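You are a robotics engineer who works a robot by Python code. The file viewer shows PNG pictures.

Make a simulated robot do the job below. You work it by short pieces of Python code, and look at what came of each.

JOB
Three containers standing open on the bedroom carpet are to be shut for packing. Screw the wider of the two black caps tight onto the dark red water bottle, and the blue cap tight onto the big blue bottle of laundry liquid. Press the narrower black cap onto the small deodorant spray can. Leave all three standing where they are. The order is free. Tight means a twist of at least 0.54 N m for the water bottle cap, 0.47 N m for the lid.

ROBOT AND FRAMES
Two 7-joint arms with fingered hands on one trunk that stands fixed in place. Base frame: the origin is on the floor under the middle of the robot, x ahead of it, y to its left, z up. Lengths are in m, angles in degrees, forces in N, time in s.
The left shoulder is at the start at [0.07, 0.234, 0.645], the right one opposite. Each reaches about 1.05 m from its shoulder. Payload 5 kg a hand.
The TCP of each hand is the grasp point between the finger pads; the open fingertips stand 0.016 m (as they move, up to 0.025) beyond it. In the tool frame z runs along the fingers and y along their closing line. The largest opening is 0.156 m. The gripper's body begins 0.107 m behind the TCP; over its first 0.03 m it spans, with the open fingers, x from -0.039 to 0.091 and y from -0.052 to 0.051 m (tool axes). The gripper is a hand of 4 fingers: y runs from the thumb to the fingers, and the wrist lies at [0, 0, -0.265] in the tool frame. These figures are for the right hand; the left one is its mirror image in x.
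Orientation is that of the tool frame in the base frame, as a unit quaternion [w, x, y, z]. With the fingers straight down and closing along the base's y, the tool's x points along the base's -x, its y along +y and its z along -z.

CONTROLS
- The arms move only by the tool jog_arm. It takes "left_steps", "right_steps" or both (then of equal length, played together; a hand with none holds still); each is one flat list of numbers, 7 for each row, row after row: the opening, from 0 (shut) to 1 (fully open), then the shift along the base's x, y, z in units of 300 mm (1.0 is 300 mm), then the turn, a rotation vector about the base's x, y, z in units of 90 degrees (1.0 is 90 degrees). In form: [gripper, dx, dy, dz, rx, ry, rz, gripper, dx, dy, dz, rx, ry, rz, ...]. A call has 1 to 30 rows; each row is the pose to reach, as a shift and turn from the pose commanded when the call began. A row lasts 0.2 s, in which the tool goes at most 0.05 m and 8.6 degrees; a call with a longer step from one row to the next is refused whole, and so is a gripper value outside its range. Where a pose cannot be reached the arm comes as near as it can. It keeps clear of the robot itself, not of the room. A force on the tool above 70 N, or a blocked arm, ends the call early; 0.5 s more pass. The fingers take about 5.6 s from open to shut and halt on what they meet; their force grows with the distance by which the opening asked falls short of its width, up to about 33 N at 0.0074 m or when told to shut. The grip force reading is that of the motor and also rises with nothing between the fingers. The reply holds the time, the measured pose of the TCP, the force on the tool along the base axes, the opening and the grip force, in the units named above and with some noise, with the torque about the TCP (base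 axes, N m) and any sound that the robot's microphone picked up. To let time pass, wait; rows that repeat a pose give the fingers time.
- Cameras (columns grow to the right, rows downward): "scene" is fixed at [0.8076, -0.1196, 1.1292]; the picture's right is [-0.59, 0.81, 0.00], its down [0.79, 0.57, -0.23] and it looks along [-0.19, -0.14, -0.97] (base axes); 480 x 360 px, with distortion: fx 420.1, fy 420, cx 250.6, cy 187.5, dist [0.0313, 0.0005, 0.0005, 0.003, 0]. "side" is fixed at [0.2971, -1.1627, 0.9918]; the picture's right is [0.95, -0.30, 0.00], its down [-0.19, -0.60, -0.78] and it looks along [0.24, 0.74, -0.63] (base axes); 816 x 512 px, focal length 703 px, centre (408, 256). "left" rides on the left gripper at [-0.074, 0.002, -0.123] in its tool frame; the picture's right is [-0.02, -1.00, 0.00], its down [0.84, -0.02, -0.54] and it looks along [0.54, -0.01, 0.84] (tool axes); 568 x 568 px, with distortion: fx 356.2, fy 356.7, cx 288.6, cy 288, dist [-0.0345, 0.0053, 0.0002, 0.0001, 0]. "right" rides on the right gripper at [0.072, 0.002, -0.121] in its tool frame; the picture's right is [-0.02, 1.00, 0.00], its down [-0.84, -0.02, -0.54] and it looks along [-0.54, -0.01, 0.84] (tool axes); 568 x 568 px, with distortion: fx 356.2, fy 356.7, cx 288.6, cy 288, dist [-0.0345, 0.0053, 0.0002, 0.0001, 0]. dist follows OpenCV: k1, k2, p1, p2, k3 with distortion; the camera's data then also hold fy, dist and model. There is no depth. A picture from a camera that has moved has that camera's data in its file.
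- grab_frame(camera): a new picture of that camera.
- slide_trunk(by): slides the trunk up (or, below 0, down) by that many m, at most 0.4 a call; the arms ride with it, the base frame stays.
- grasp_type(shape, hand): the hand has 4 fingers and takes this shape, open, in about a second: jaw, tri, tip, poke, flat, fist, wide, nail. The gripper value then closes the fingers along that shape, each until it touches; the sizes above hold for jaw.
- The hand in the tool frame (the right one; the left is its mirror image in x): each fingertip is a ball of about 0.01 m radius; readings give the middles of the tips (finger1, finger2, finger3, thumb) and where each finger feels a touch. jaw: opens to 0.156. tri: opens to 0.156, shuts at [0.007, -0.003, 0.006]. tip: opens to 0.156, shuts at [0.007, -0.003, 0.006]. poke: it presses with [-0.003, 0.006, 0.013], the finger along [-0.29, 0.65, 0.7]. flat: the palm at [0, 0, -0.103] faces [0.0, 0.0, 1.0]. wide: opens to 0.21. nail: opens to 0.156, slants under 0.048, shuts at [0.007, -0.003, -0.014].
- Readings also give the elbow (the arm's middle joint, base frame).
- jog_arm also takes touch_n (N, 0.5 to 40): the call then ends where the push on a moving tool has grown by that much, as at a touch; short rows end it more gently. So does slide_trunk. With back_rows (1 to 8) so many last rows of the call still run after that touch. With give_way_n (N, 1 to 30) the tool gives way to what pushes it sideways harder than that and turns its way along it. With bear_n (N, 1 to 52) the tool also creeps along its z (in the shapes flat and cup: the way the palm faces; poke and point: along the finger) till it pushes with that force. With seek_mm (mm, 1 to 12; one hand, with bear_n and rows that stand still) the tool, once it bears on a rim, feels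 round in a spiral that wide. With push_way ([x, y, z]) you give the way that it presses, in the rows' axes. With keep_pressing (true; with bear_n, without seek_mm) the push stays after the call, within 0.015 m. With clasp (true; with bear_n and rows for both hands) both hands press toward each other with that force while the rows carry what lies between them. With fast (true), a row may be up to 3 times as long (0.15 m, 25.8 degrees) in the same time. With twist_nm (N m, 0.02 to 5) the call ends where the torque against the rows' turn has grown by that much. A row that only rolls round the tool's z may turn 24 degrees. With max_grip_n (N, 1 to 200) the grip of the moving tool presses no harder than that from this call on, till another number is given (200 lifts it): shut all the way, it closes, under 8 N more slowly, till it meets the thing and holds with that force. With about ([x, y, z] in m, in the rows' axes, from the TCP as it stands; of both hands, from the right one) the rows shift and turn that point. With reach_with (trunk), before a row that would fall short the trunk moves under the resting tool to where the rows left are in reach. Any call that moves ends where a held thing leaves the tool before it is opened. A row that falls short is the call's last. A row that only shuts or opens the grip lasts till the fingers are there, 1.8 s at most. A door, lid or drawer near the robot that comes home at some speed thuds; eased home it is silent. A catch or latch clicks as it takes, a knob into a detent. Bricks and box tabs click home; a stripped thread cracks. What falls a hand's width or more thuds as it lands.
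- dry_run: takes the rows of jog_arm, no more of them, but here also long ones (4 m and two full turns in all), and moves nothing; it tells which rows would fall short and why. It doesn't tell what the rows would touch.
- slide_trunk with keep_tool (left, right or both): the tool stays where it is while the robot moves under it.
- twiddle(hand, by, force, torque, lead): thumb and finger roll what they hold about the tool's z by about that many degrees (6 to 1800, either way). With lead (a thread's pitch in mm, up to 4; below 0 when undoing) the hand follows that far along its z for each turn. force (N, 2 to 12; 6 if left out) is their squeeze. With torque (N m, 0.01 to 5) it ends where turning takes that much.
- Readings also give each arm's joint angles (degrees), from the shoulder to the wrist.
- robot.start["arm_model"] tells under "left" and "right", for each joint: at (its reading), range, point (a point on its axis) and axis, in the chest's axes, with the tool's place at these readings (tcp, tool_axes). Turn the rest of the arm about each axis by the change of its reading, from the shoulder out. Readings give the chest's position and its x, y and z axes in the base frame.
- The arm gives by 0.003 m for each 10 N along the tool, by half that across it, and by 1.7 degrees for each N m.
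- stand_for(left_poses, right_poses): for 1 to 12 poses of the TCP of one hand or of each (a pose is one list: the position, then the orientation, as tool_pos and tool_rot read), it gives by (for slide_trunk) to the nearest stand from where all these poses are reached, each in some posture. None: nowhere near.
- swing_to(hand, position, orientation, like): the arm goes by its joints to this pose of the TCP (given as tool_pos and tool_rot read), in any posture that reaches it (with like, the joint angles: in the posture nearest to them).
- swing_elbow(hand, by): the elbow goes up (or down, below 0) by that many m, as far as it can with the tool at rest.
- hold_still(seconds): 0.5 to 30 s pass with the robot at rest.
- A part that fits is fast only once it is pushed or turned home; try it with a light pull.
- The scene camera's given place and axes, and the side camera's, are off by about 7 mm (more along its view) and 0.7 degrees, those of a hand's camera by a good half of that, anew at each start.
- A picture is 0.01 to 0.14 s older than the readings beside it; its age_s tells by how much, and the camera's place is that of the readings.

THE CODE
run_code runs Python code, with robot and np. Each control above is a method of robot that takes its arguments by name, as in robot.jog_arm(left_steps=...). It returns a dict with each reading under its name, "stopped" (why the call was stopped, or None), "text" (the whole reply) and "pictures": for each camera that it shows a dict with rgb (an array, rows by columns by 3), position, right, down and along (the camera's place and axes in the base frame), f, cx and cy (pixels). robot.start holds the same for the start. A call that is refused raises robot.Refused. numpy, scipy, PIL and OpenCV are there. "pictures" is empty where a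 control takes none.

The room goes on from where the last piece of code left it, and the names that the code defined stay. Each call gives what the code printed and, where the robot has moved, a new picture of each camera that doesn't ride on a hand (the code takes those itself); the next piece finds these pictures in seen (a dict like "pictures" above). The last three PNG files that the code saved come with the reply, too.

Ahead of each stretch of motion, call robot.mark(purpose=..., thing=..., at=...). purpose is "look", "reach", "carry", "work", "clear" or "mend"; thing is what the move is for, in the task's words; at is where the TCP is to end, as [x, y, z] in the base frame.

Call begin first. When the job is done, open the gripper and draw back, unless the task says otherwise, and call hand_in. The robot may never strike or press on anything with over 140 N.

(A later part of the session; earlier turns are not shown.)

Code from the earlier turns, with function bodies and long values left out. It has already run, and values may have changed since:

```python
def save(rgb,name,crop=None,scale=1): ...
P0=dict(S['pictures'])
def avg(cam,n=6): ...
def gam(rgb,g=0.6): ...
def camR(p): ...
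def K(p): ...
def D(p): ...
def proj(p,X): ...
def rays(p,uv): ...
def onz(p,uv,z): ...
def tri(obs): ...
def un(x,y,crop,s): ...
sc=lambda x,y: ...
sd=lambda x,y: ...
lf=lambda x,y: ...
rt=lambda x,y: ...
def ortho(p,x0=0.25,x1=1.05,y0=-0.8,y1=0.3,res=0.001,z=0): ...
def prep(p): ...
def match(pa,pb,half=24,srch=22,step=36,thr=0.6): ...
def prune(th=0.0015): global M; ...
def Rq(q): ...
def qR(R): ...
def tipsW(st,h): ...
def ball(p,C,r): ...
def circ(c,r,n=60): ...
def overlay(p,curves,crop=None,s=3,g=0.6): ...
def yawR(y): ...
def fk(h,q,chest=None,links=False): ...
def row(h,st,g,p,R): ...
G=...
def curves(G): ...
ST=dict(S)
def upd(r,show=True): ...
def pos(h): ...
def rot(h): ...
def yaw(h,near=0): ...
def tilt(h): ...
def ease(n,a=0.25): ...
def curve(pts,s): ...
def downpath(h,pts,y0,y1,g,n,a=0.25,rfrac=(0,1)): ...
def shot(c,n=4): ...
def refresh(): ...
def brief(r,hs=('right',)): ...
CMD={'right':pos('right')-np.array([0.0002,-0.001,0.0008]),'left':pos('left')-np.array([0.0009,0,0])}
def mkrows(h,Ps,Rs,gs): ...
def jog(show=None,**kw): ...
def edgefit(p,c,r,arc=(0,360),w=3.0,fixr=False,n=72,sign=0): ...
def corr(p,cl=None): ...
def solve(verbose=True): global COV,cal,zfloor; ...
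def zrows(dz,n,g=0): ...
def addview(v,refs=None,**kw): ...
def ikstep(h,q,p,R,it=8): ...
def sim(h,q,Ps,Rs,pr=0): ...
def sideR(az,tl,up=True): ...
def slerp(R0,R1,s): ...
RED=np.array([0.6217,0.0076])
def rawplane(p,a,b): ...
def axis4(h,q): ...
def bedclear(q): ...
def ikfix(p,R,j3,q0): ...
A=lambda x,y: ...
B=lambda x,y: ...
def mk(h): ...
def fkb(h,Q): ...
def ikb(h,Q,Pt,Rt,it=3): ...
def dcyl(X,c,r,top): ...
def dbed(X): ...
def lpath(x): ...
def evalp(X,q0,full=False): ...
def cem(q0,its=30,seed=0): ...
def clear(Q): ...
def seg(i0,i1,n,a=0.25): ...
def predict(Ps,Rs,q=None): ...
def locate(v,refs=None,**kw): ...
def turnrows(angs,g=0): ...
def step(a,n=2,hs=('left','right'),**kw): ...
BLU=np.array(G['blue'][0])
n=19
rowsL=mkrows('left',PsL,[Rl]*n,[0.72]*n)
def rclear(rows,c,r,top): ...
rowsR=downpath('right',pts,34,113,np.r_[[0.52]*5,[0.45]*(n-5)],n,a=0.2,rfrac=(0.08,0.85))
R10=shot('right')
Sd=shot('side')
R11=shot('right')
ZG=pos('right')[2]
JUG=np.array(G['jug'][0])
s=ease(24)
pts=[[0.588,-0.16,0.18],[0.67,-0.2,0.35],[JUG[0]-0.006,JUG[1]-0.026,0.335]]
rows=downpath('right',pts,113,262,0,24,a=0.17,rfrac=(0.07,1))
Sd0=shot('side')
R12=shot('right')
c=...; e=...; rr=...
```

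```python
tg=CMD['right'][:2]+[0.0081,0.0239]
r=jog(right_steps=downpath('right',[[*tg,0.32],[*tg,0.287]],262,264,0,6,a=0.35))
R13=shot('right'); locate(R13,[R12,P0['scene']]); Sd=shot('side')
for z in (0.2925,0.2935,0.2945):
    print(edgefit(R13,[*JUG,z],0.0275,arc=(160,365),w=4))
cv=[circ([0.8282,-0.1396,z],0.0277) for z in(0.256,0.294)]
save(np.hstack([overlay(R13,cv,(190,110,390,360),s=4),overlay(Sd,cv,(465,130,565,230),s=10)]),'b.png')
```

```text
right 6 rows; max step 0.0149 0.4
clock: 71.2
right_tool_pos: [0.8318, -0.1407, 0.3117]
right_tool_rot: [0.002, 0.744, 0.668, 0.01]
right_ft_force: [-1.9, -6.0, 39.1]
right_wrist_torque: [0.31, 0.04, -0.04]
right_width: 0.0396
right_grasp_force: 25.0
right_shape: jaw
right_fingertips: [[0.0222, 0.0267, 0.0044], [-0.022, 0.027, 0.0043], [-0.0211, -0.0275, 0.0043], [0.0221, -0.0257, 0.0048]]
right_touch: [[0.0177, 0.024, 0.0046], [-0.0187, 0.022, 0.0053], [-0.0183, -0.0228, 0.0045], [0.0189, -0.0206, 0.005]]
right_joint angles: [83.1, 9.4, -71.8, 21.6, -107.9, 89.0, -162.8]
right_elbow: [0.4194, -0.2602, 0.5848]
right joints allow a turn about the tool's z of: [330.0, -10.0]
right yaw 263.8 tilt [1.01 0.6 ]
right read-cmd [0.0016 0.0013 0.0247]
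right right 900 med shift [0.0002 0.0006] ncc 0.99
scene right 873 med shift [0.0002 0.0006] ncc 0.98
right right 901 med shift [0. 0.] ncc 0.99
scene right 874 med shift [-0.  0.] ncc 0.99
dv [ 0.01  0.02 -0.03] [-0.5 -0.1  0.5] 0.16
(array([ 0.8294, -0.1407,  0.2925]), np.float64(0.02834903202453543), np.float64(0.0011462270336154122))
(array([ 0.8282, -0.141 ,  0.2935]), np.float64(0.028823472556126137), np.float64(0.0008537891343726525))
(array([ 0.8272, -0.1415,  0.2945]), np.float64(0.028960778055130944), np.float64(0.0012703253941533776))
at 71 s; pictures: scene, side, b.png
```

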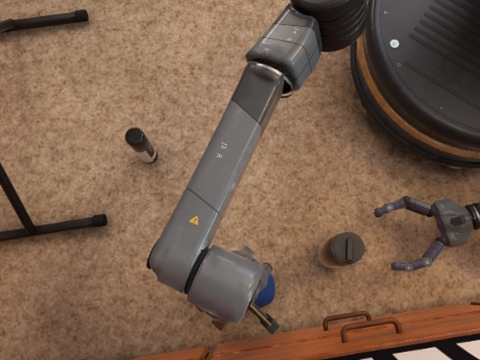

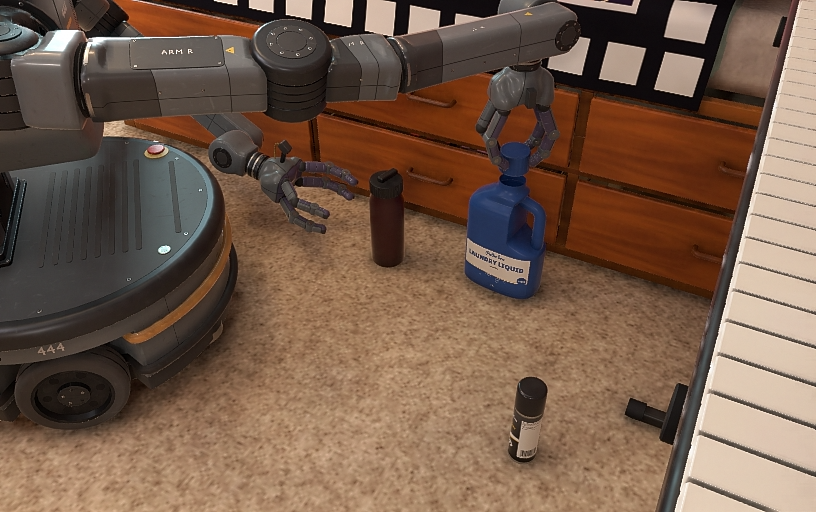

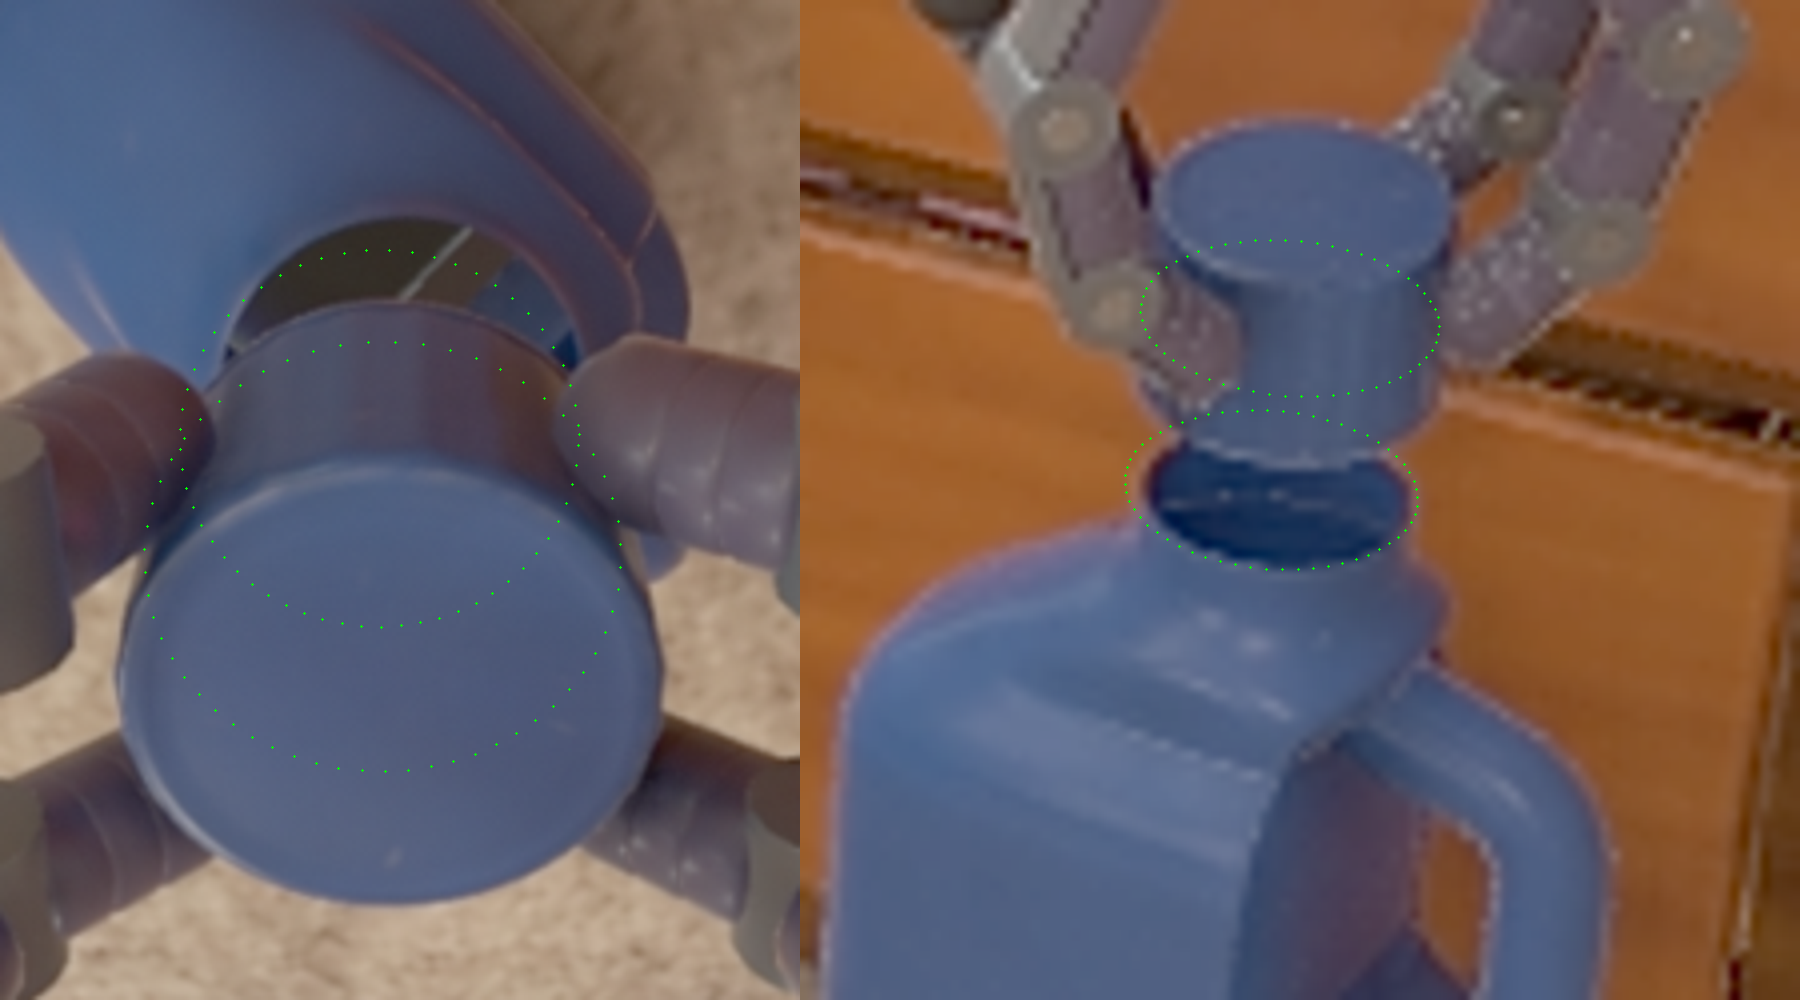

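```python
robot.mark(purpose='mend',thing='blue cap, pressing above the laundry bottle neck',at=[*JUG,0.322])
SdP=Sd
r=jog(right_steps=[v for z in ease(6,0.35)*0.034 for v in (0,0,0,float(z)/0.3,0,0,0)])
R14=shot('right',8); locate(R14,[R12,P0['scene']]); Sd=shot('side',8)
print('mouth',edgefit(R14,[*JUG,0.2503],0.0255,arc=(20,150),w=5,fixr=True))
print('cap',edgefit(R14,[*pos('right')[:2],pos('right')[2]+0.006],0.0275,arc=(160,365),w=6))
cv=[circ([0.8282,-0.1396,0.2503],0.0255)]
save(np.hstack([overlay(R14,cv,(190,80,390,355),s=4),overlay(Sd,cv,(465,120,565,230),s=10)]),'b.png')
save(np.hstack([overlay(p,[],(455,130,555,310),s=5) for p in(Sd0,SdP,Sd)]),'c.png')
save(overlay(R12,[],(180,20,390,230),s=6),'a.png')
```

```text
clock: 72.9
right_tool_pos: [0.8297, -0.1409, 0.3222]
right_tool_rot: [0.002, 0.744, 0.668, -0.001]
right_ft_force: [-0.9, -0.4, 0.4]
right_wrist_torque: [-0.02, 0.0, 0.03]
right_width: 0.0391
right_grasp_force: 25.0
right_shape: jaw
right_fingertips: [[0.0222, 0.0267, 0.0044], [-0.022, 0.027, 0.0043], [-0.0211, -0.0275, 0.0043], [0.0241, -0.0262, 0.0055]]
right_touch: [[0.017, 0.0232, 0.0047], [-0.019, 0.0219, 0.0051], [-0.0169, -0.0237, 0.0052], [0.0195, -0.021, 0.0046]]
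right_joint angles: [84.2, 9.2, -72.3, 21.6, -107.9, 90.7, -162.5]
right_elbow: [0.4223, -0.2583, 0.5897]
right joints allow a turn about the tool's z of: [330.0, -10.0]
right yaw 263.8 tilt [ 0.07 -0.25]
right read-cmd [-0.0005  0.0011  0.0012]
right right 970 med shift [0.0021 0.0016] ncc 0.99
scene right 898 med shift [0.0021 0.0016] ncc 0.98
right right 972 med shift [0. 0.] ncc 0.99
scene right 902 med shift [-0.  0.] ncc 0.99
dv [-0.07 -0.03 -0.06] [-1.7 -0.4 -0.2] 0.16
mouth (array([ 0.8282, -0.1395,  0.2503]), 0.0255, np.float64(0.0001373111897188476))
cap (array([ 0.8273, -0.1404,  0.3282]), np.float64(0.027870395158539774), np.float64(0.00012733754039474104))
at 73 s; pictures: scene, side, b.png, c.png, a.png
```

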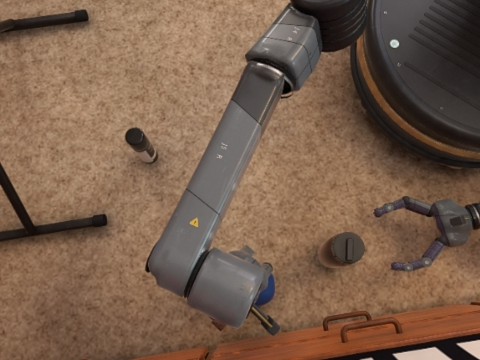

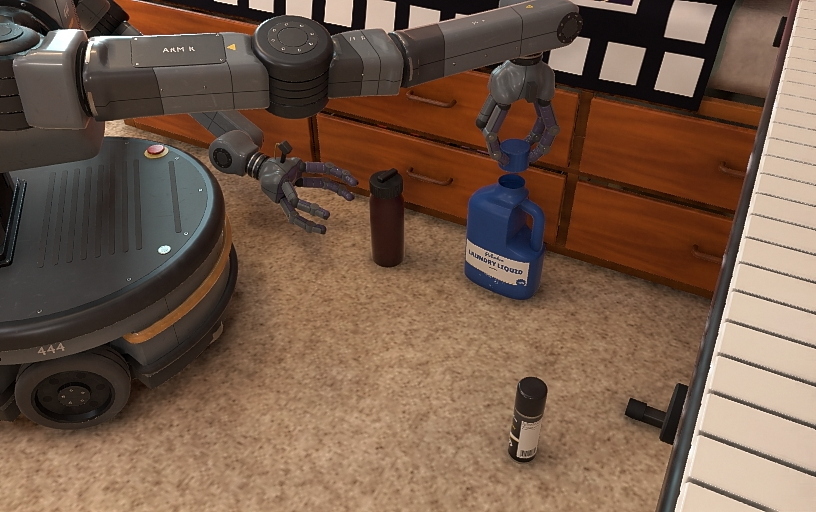

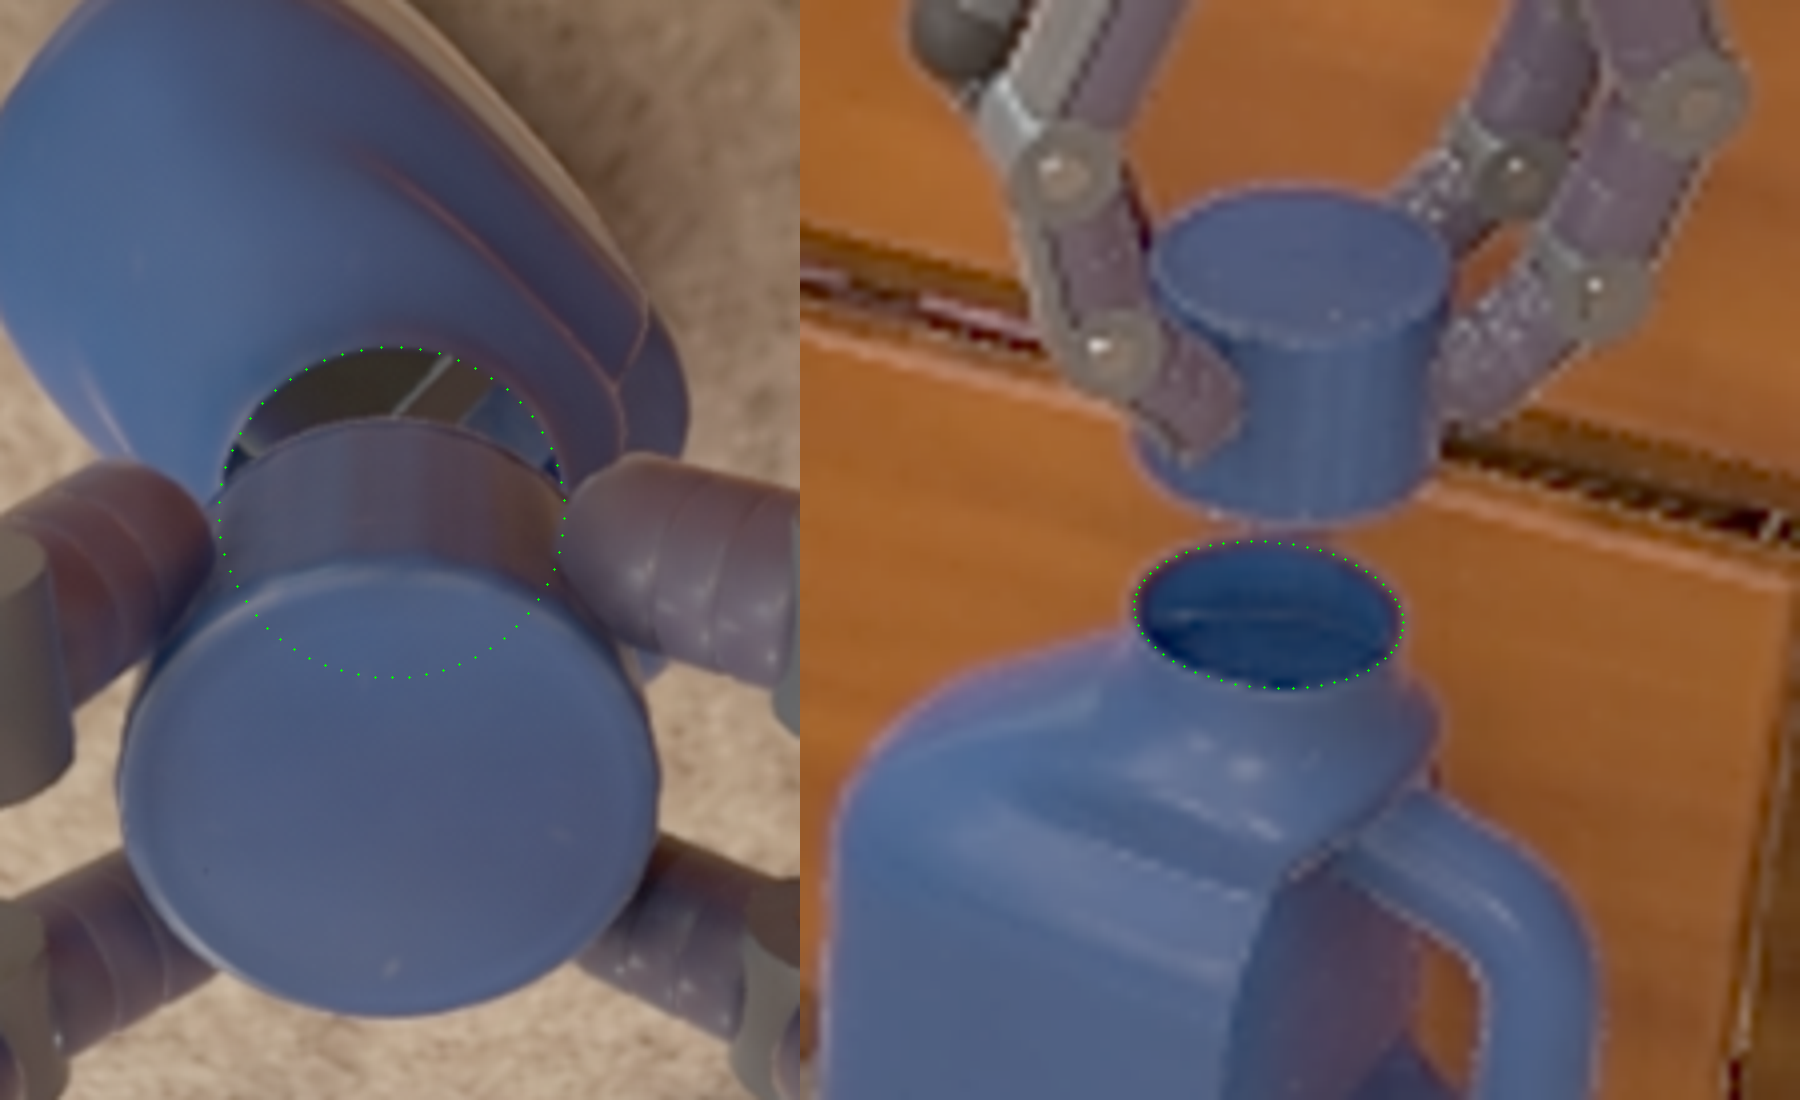

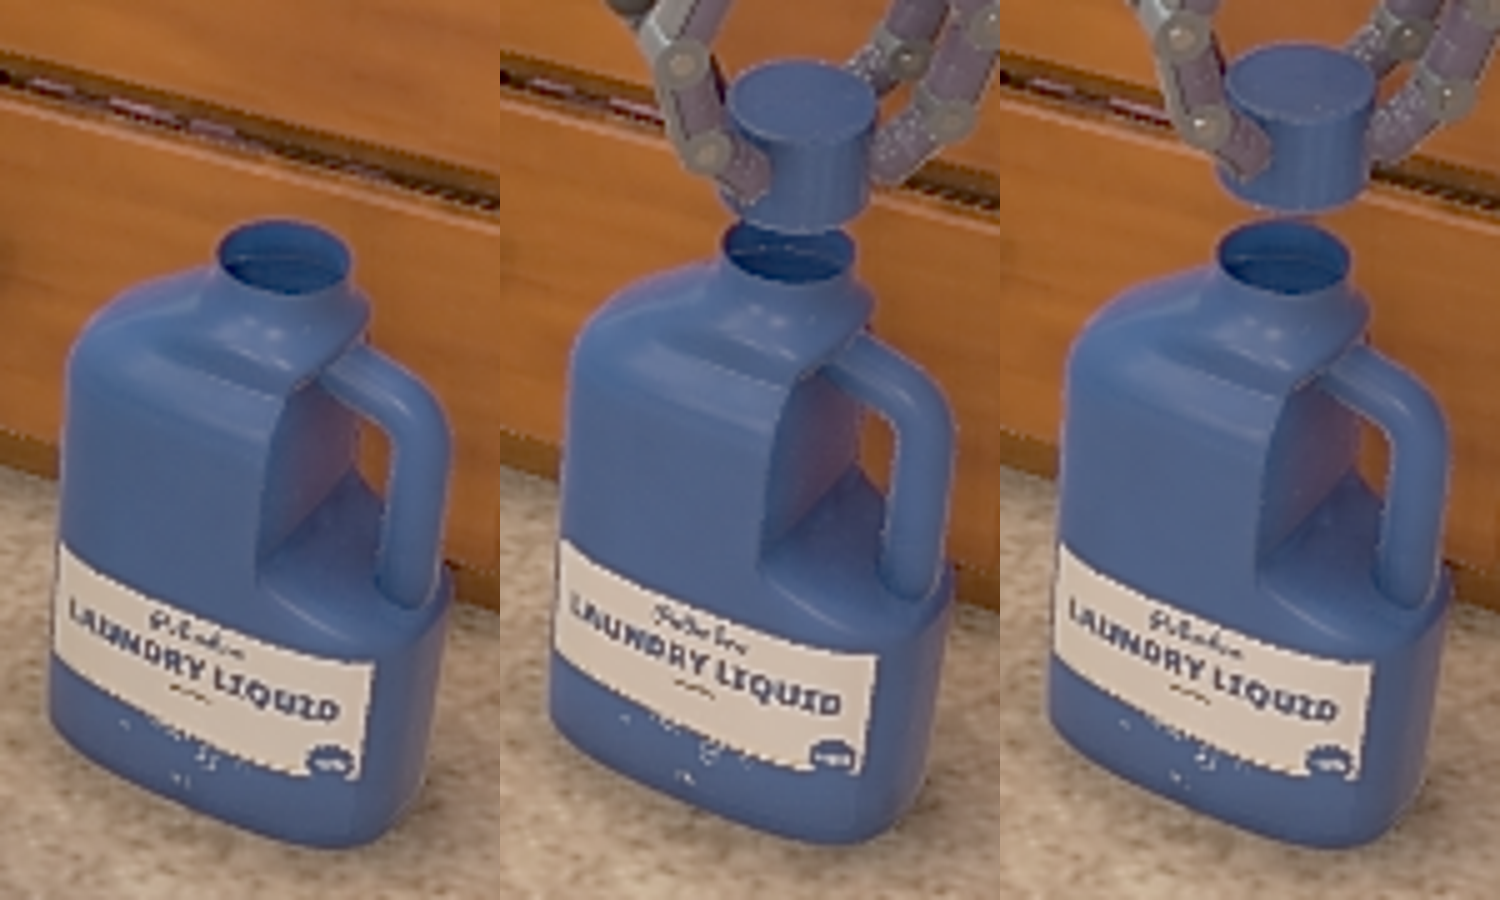

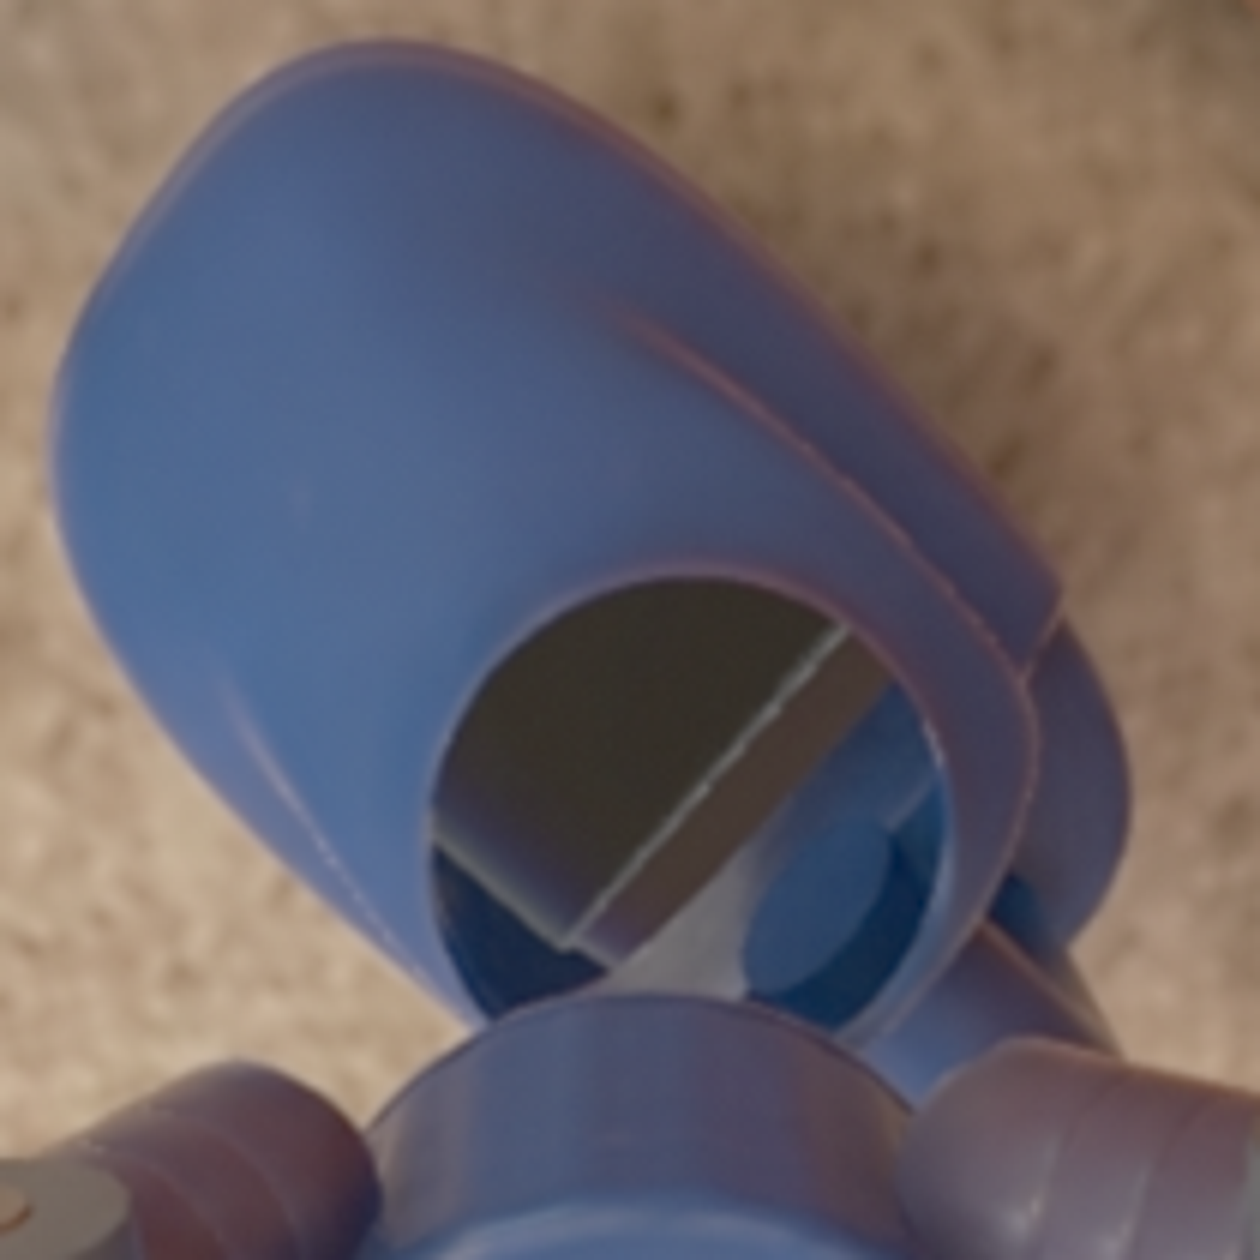

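```python
X,e=tri([(corr(R14),proj(corr(R14),[0.8273,-0.1404,0.3282])[0]),(corr(Sd),un(502,266,(465,120),10))]); print(X,e)
robot.mark(purpose='carry',thing='blue cap onto the laundry liquid bottle',at=[*JUG,0.28])
dx,dy=0.0007,-0.0001
rows=[v for i in range(16) for v in (0,dx/0.3,dy/0.3,-0.003*(i+1)/0.3,0,0,0)]
r=jog(right_steps=rows,touch_n=3)
def look():
    global R15,Sd
    R15=shot('right',6); locate(R15,[R12,P0['scene']]); Sd=shot('side',6)
    print('cap',edgefit(R15,[*(pos('right')[:2]+[-0.002,0.001]),pos('right')[2]+0.0077],0.0275,arc=(yaw('right',150)-102,yaw('right',150)+102),w=6))
    save(np.hstack([overlay(R15,cv,(190,80,390,355),s=4),overlay(Sd,cv,(465,120,565,230),s=10)]),'b.png')
look()
```

```text
[ 0.827  -0.1408  0.3273] [array([-0.5, -0.2]), array([ 0.1, -0. ])]
clock: 75.3
right_tool_pos: [0.8308, -0.1395, 0.2981]
right_tool_rot: [0.001, 0.744, 0.668, -0.001]
right_ft_force: [-0.8, 2.1, -0.6]
right_wrist_torque: [0.05, 0.03, -0.04]
right_width: 0.0386
right_grasp_force: 25.0
right_shape: jaw
right_fingertips: [[0.0222, 0.0267, 0.0044], [-0.022, 0.027, 0.0043], [-0.0211, -0.0275, 0.0043], [0.0231, -0.0268, 0.0043]]
right_touch: [[0.0169, 0.0229, 0.0049], [-0.0192, 0.0218, 0.0048], [-0.0168, -0.0232, 0.0053], [0.0187, -0.0204, 0.0053]]
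right_joint angles: [83.0, 7.7, -72.5, 18.7, -108.0, 88.6, -163.8]
right_elbow: [0.4215, -0.2506, 0.5818]
right joints allow a turn about the tool's z of: [330.0, -10.0]
stopped in row 10 (right hand): the force on the tool changed by as much as was asked; the commanded pose now lies on the row's line, as far along as the tool got
right yaw 263.8 tilt [-0.01 -0.16]
right right 901 med shift [ 0.002  -0.0007] ncc 0.99
scene right 863 med shift [ 0.002  -0.0006] ncc 0.98
right right 898 med shift [-0. -0.] ncc 0.99
scene right 864 med shift [-0.  0.] ncc 0.99
dv [ 0.05 -0.1  -0.04] [-1.1 -1.1 -0.5] 0.17
cap (array([ 0.8291, -0.1397,  0.3058]), np.float64(0.0276761911965556), np.float64(8.662132275077429e-05))
at 75 s; pictures: scene, side, b.png
```

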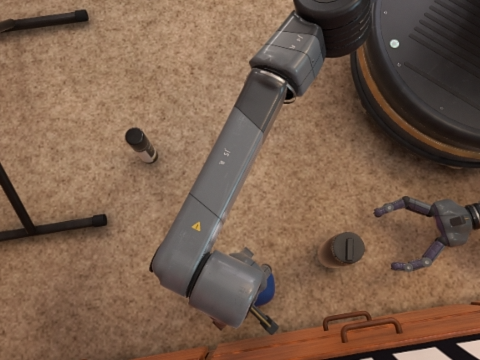

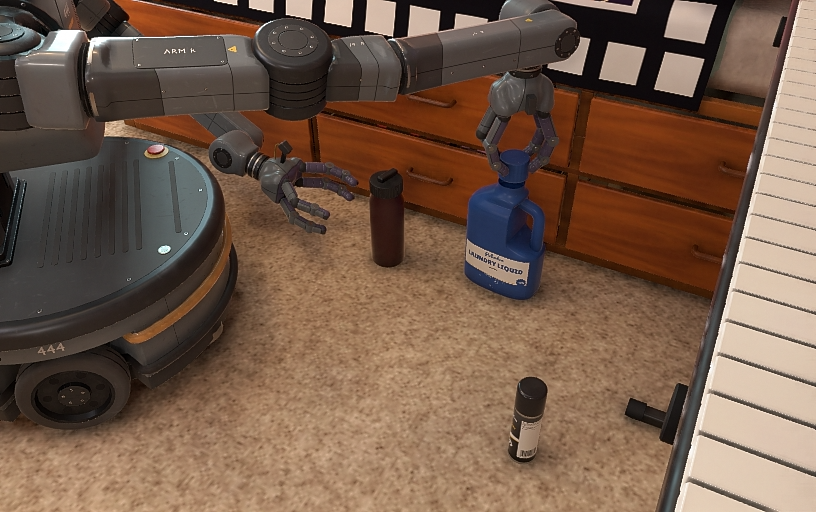

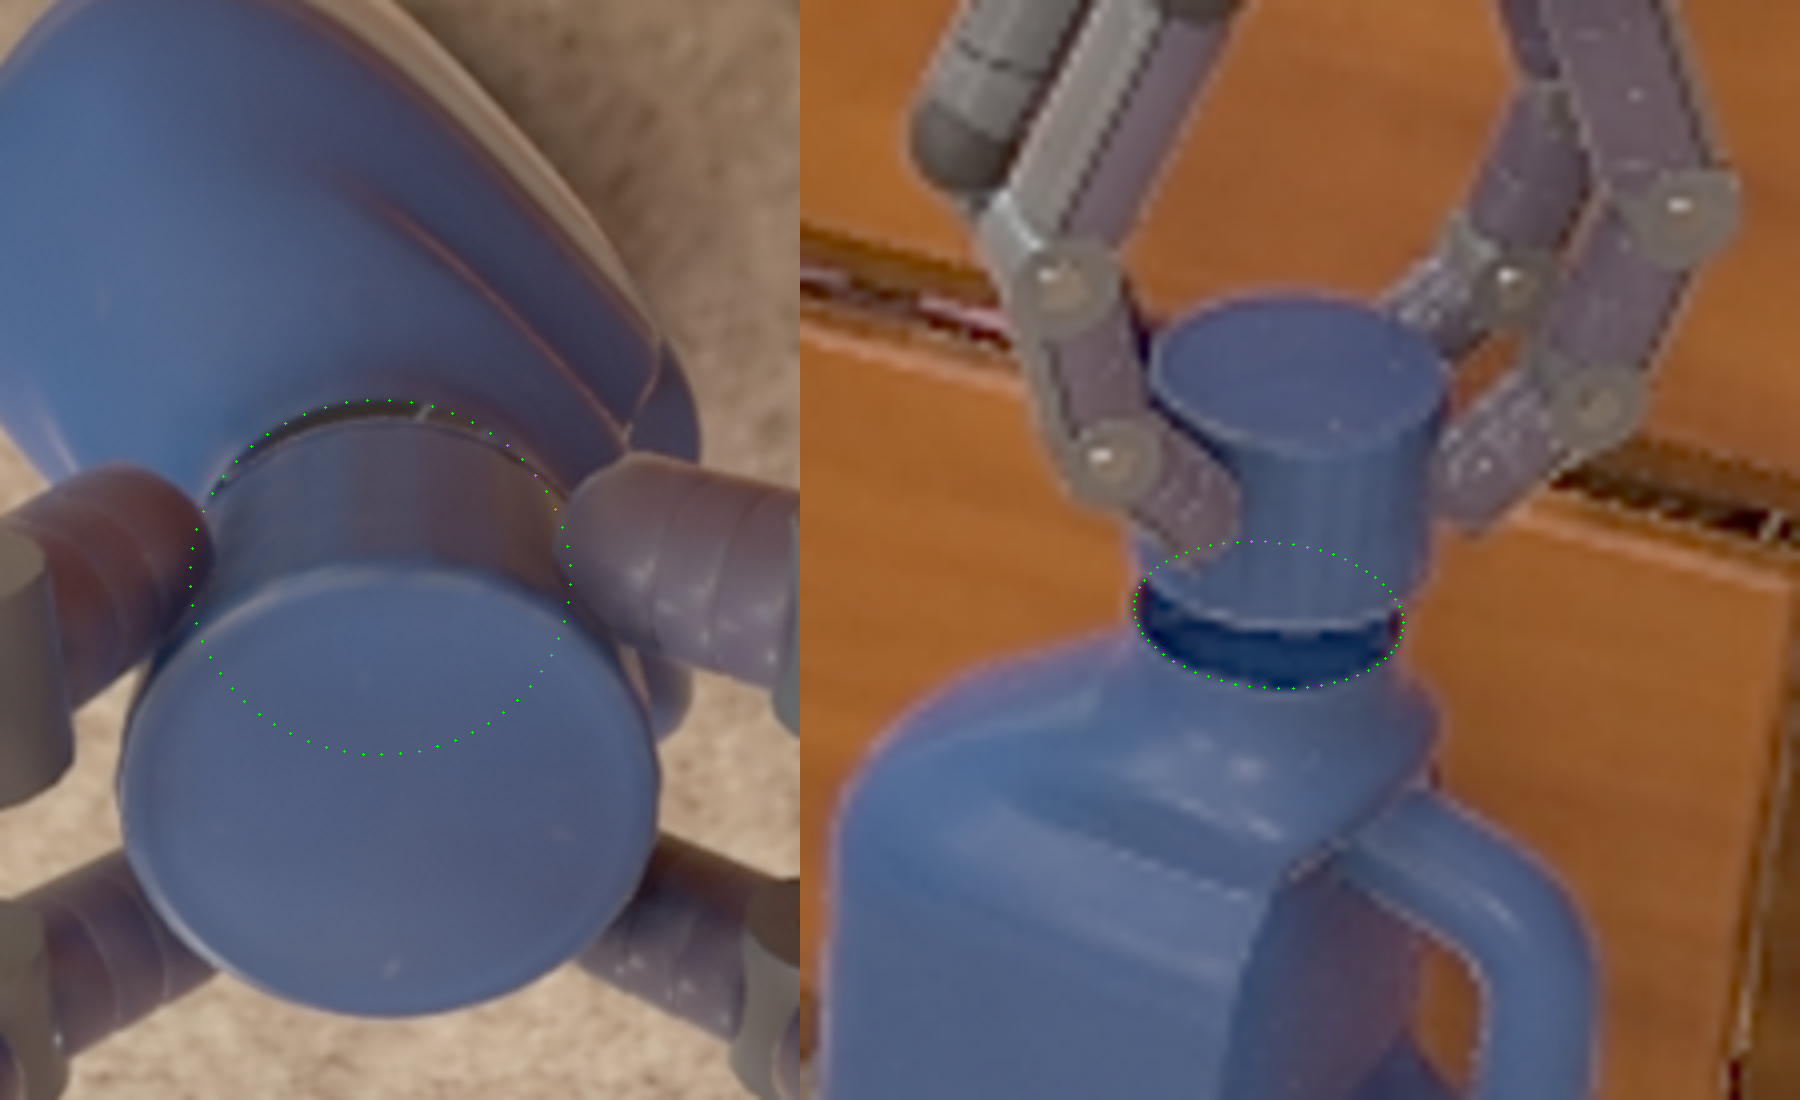

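```python
d=np.array([-0.0005,0.0006,0])/0.3
r=jog(right_steps=[0,*d,0,0,0]*8,bear_n=7)
look()
```

```text
clock: 77.4
right_tool_pos: [0.8294, -0.14, 0.2802]
right_tool_rot: [0.003, 0.743, 0.669, -0.003]
right_ft_force: [-0.2, 0.9, 6.0]
right_mean force: [-0.36, 0.97, 1.19]
right_wrist_torque: [-0.05, 0.1, 0.03]
right_width: 0.0393
right_grasp_force: 25.0
right_shape: jaw
right_fingertips: [[0.0222, 0.0267, 0.0044], [-0.022, 0.027, 0.0043], [-0.0211, -0.0275, 0.0043], [0.0223, -0.0255, 0.0052]]
right_touch: [[0.0164, 0.0233, 0.0055], [-0.019, 0.022, 0.0056], [-0.0164, -0.0228, 0.0051], [0.0192, -0.0213, 0.0059]]
right_joint angles: [82.0, 6.7, -72.7, 16.9, -108.1, 87.1, -164.5]
right_elbow: [0.4206, -0.2467, 0.5802]
right joints allow a turn about the tool's z of: [330.0, 0.0]
right yaw 264.0 tilt [-0.03 -0.49]
right right 841 med shift [0.0007 0.0009] ncc 0.99
scene right 836 med shift [0.0006 0.0009] ncc 0.98
right right 835 med shift [-0. -0.] ncc 1.0
scene right 834 med shift [-0.  0.] ncc 0.99
dv [-0.02  0.01 -0.03] [-0.8 -0.5 -0.1] 0.15
cap (array([ 0.8285, -0.1389,  0.2879]), np.float64(0.027536140043586115), np.float64(0.00012866715285229403))
at 77 s; pictures: scene, side, b.png
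```

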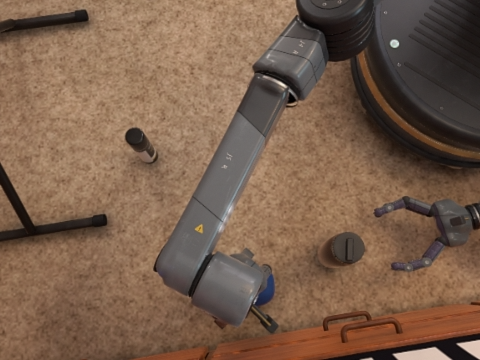

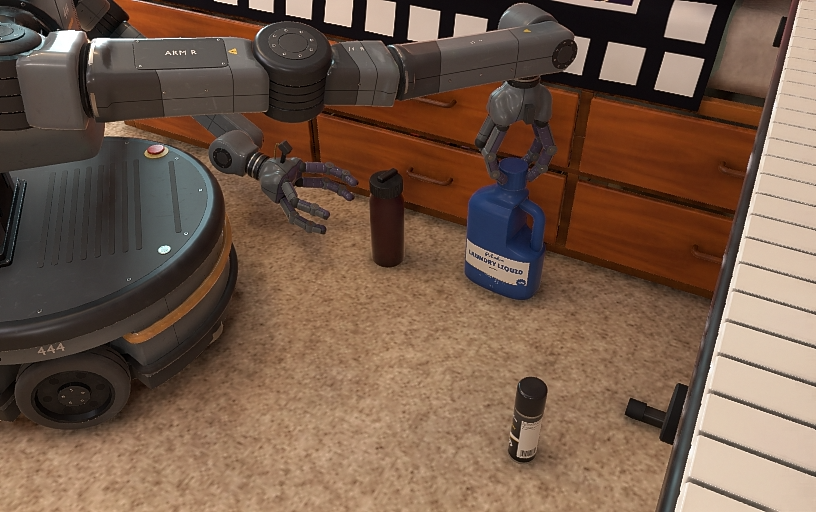

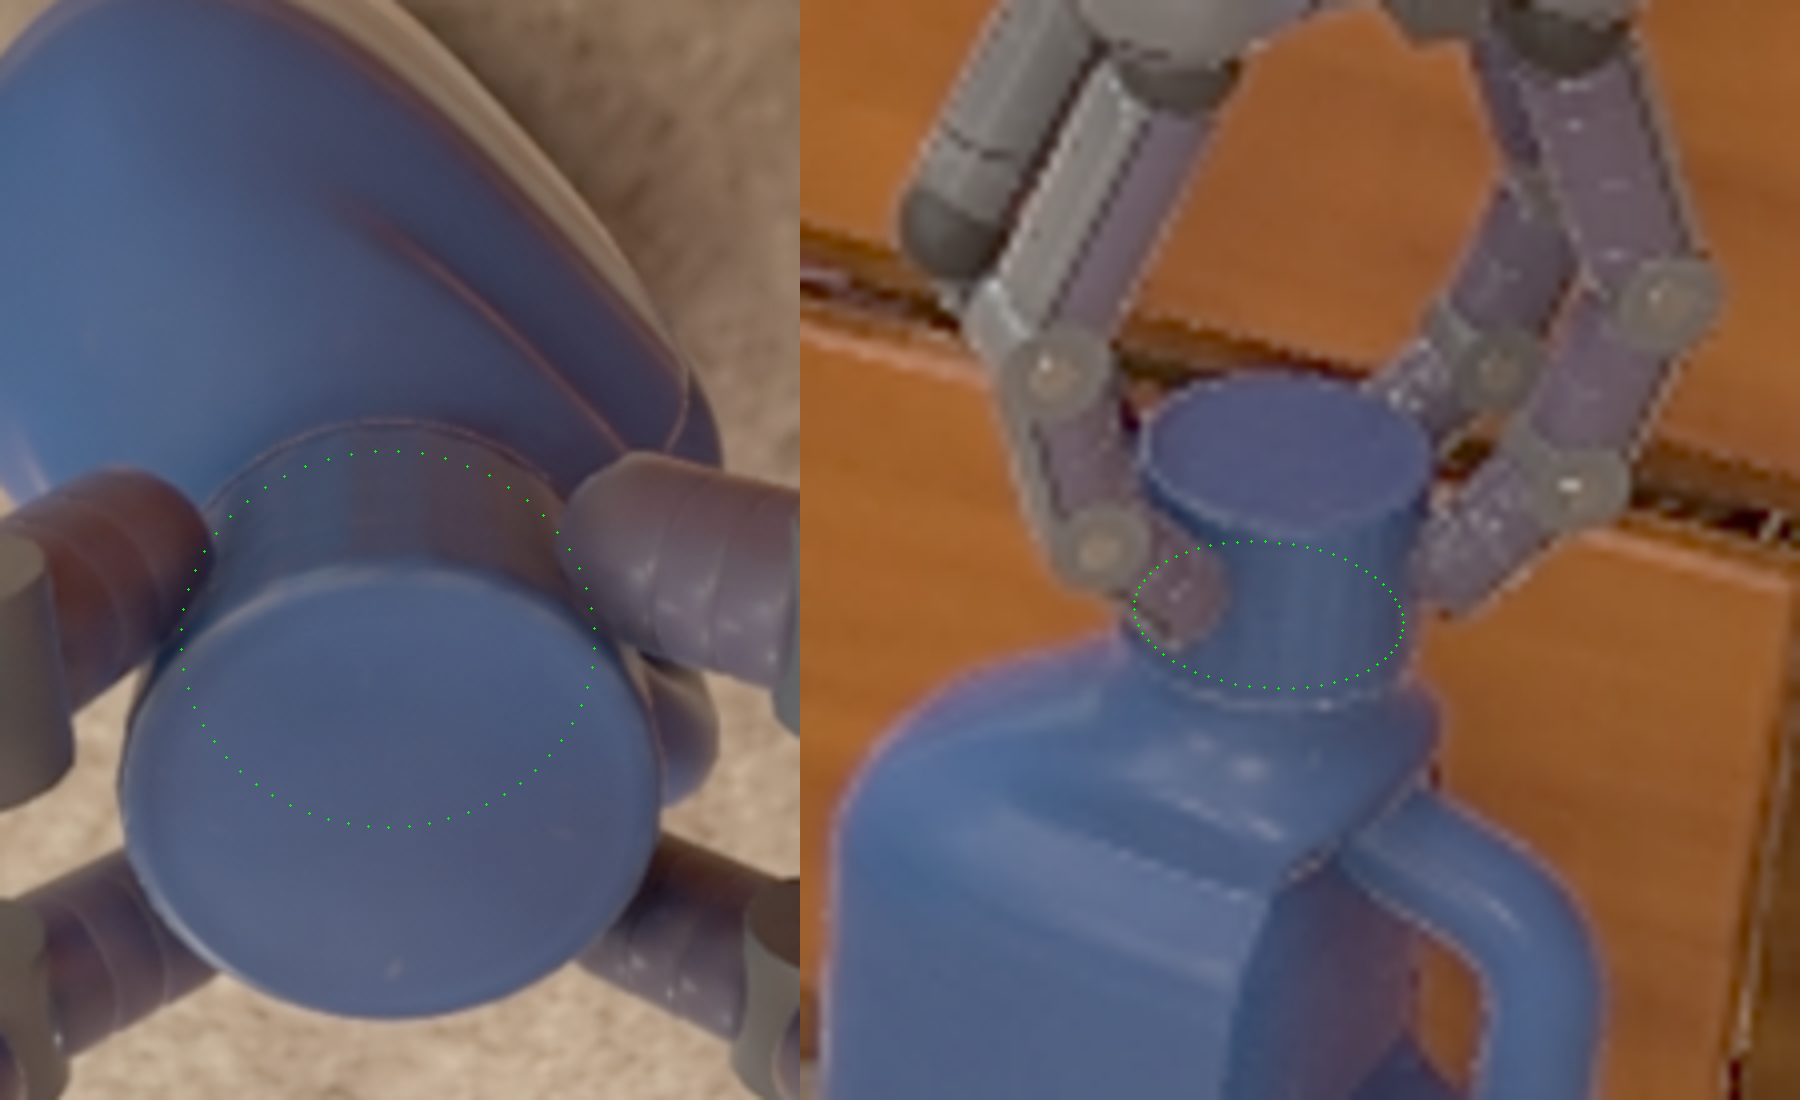

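```python
robot.mark(purpose='work',thing='screw the blue cap onto the laundry liquid bottle',at=[0.829,-0.14,0.277])
angs=np.cumsum([4,8]+[12]*17+[10,8]+[7]*9)
d=robot.dry_run(right_steps=turnrows(angs))['text']; print(d)
if d.startswith('every'):
    r=jog(right_steps=turnrows(angs),bear_n=12,twist_nm=0.22)
    look()
    save(np.hstack([overlay(p,[],(455,130,555,310),s=5) for p in(Sd0,Sd)]),'c.png')
```

```text
every row is in reach
right fingertips at the last pose, as now bent (base frame): [[0.827, -0.106, 0.272], [0.864, -0.13, 0.272], [0.834, -0.175, 0.272], [0.797, -0.15, 0.272]]
clock: 83.0
right_tool_pos: [0.8321, -0.1388, 0.2779]
right_tool_rot: [0.005, -0.087, 0.996, -0.001]
right_ft_force: [1.5, -0.1, 3.4]
right_wrist_torque: [-0.03, -0.01, -0.11]
right_width: 0.0394
right_grasp_force: 24.9
right_shape: jaw
right_fingertips: [[0.0222, 0.0267, 0.0044], [-0.022, 0.027, 0.0043], [-0.0211, -0.0275, 0.0043], [0.0223, -0.0255, 0.0052]]
right_touch: [[0.0167, 0.0231, 0.0047], [-0.019, 0.0227, 0.0049], [-0.0168, -0.0223, 0.0058], [0.0205, -0.0208, 0.0054]]
right_joint angles: [81.8, 7.4, -73.8, 18.1, -106.9, 86.2, 90.1]
right_elbow: [0.4194, -0.2484, 0.5719]
right joints allow a turn about the tool's z of: [80.0, -260.0]
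stopped in row 26 (right hand): the torque grew by the amount asked; the commanded pose is now the measured one
right yaw 10.0 tilt [ 0.58 -0.06]
right right 5 med shift [0.0008 0.0001] ncc 0.77
scene right 244 med shift [0.0009 0.    ] ncc 0.99
right right 5 med shift [ 0.0001 -0.0003] ncc 0.77
scene right 244 med shift [-0.  0.] ncc 0.99
dv [ 0.01 -0.01 -0.04] [-1.2  0.6  1.1] 0.15
cap (array([ 0.8289, -0.1384,  0.2856]), np.float64(0.02739629762799923), np.float64(0.00017783625299793403))
at 83 s; pictures: scene, side, b.png, c.png
```

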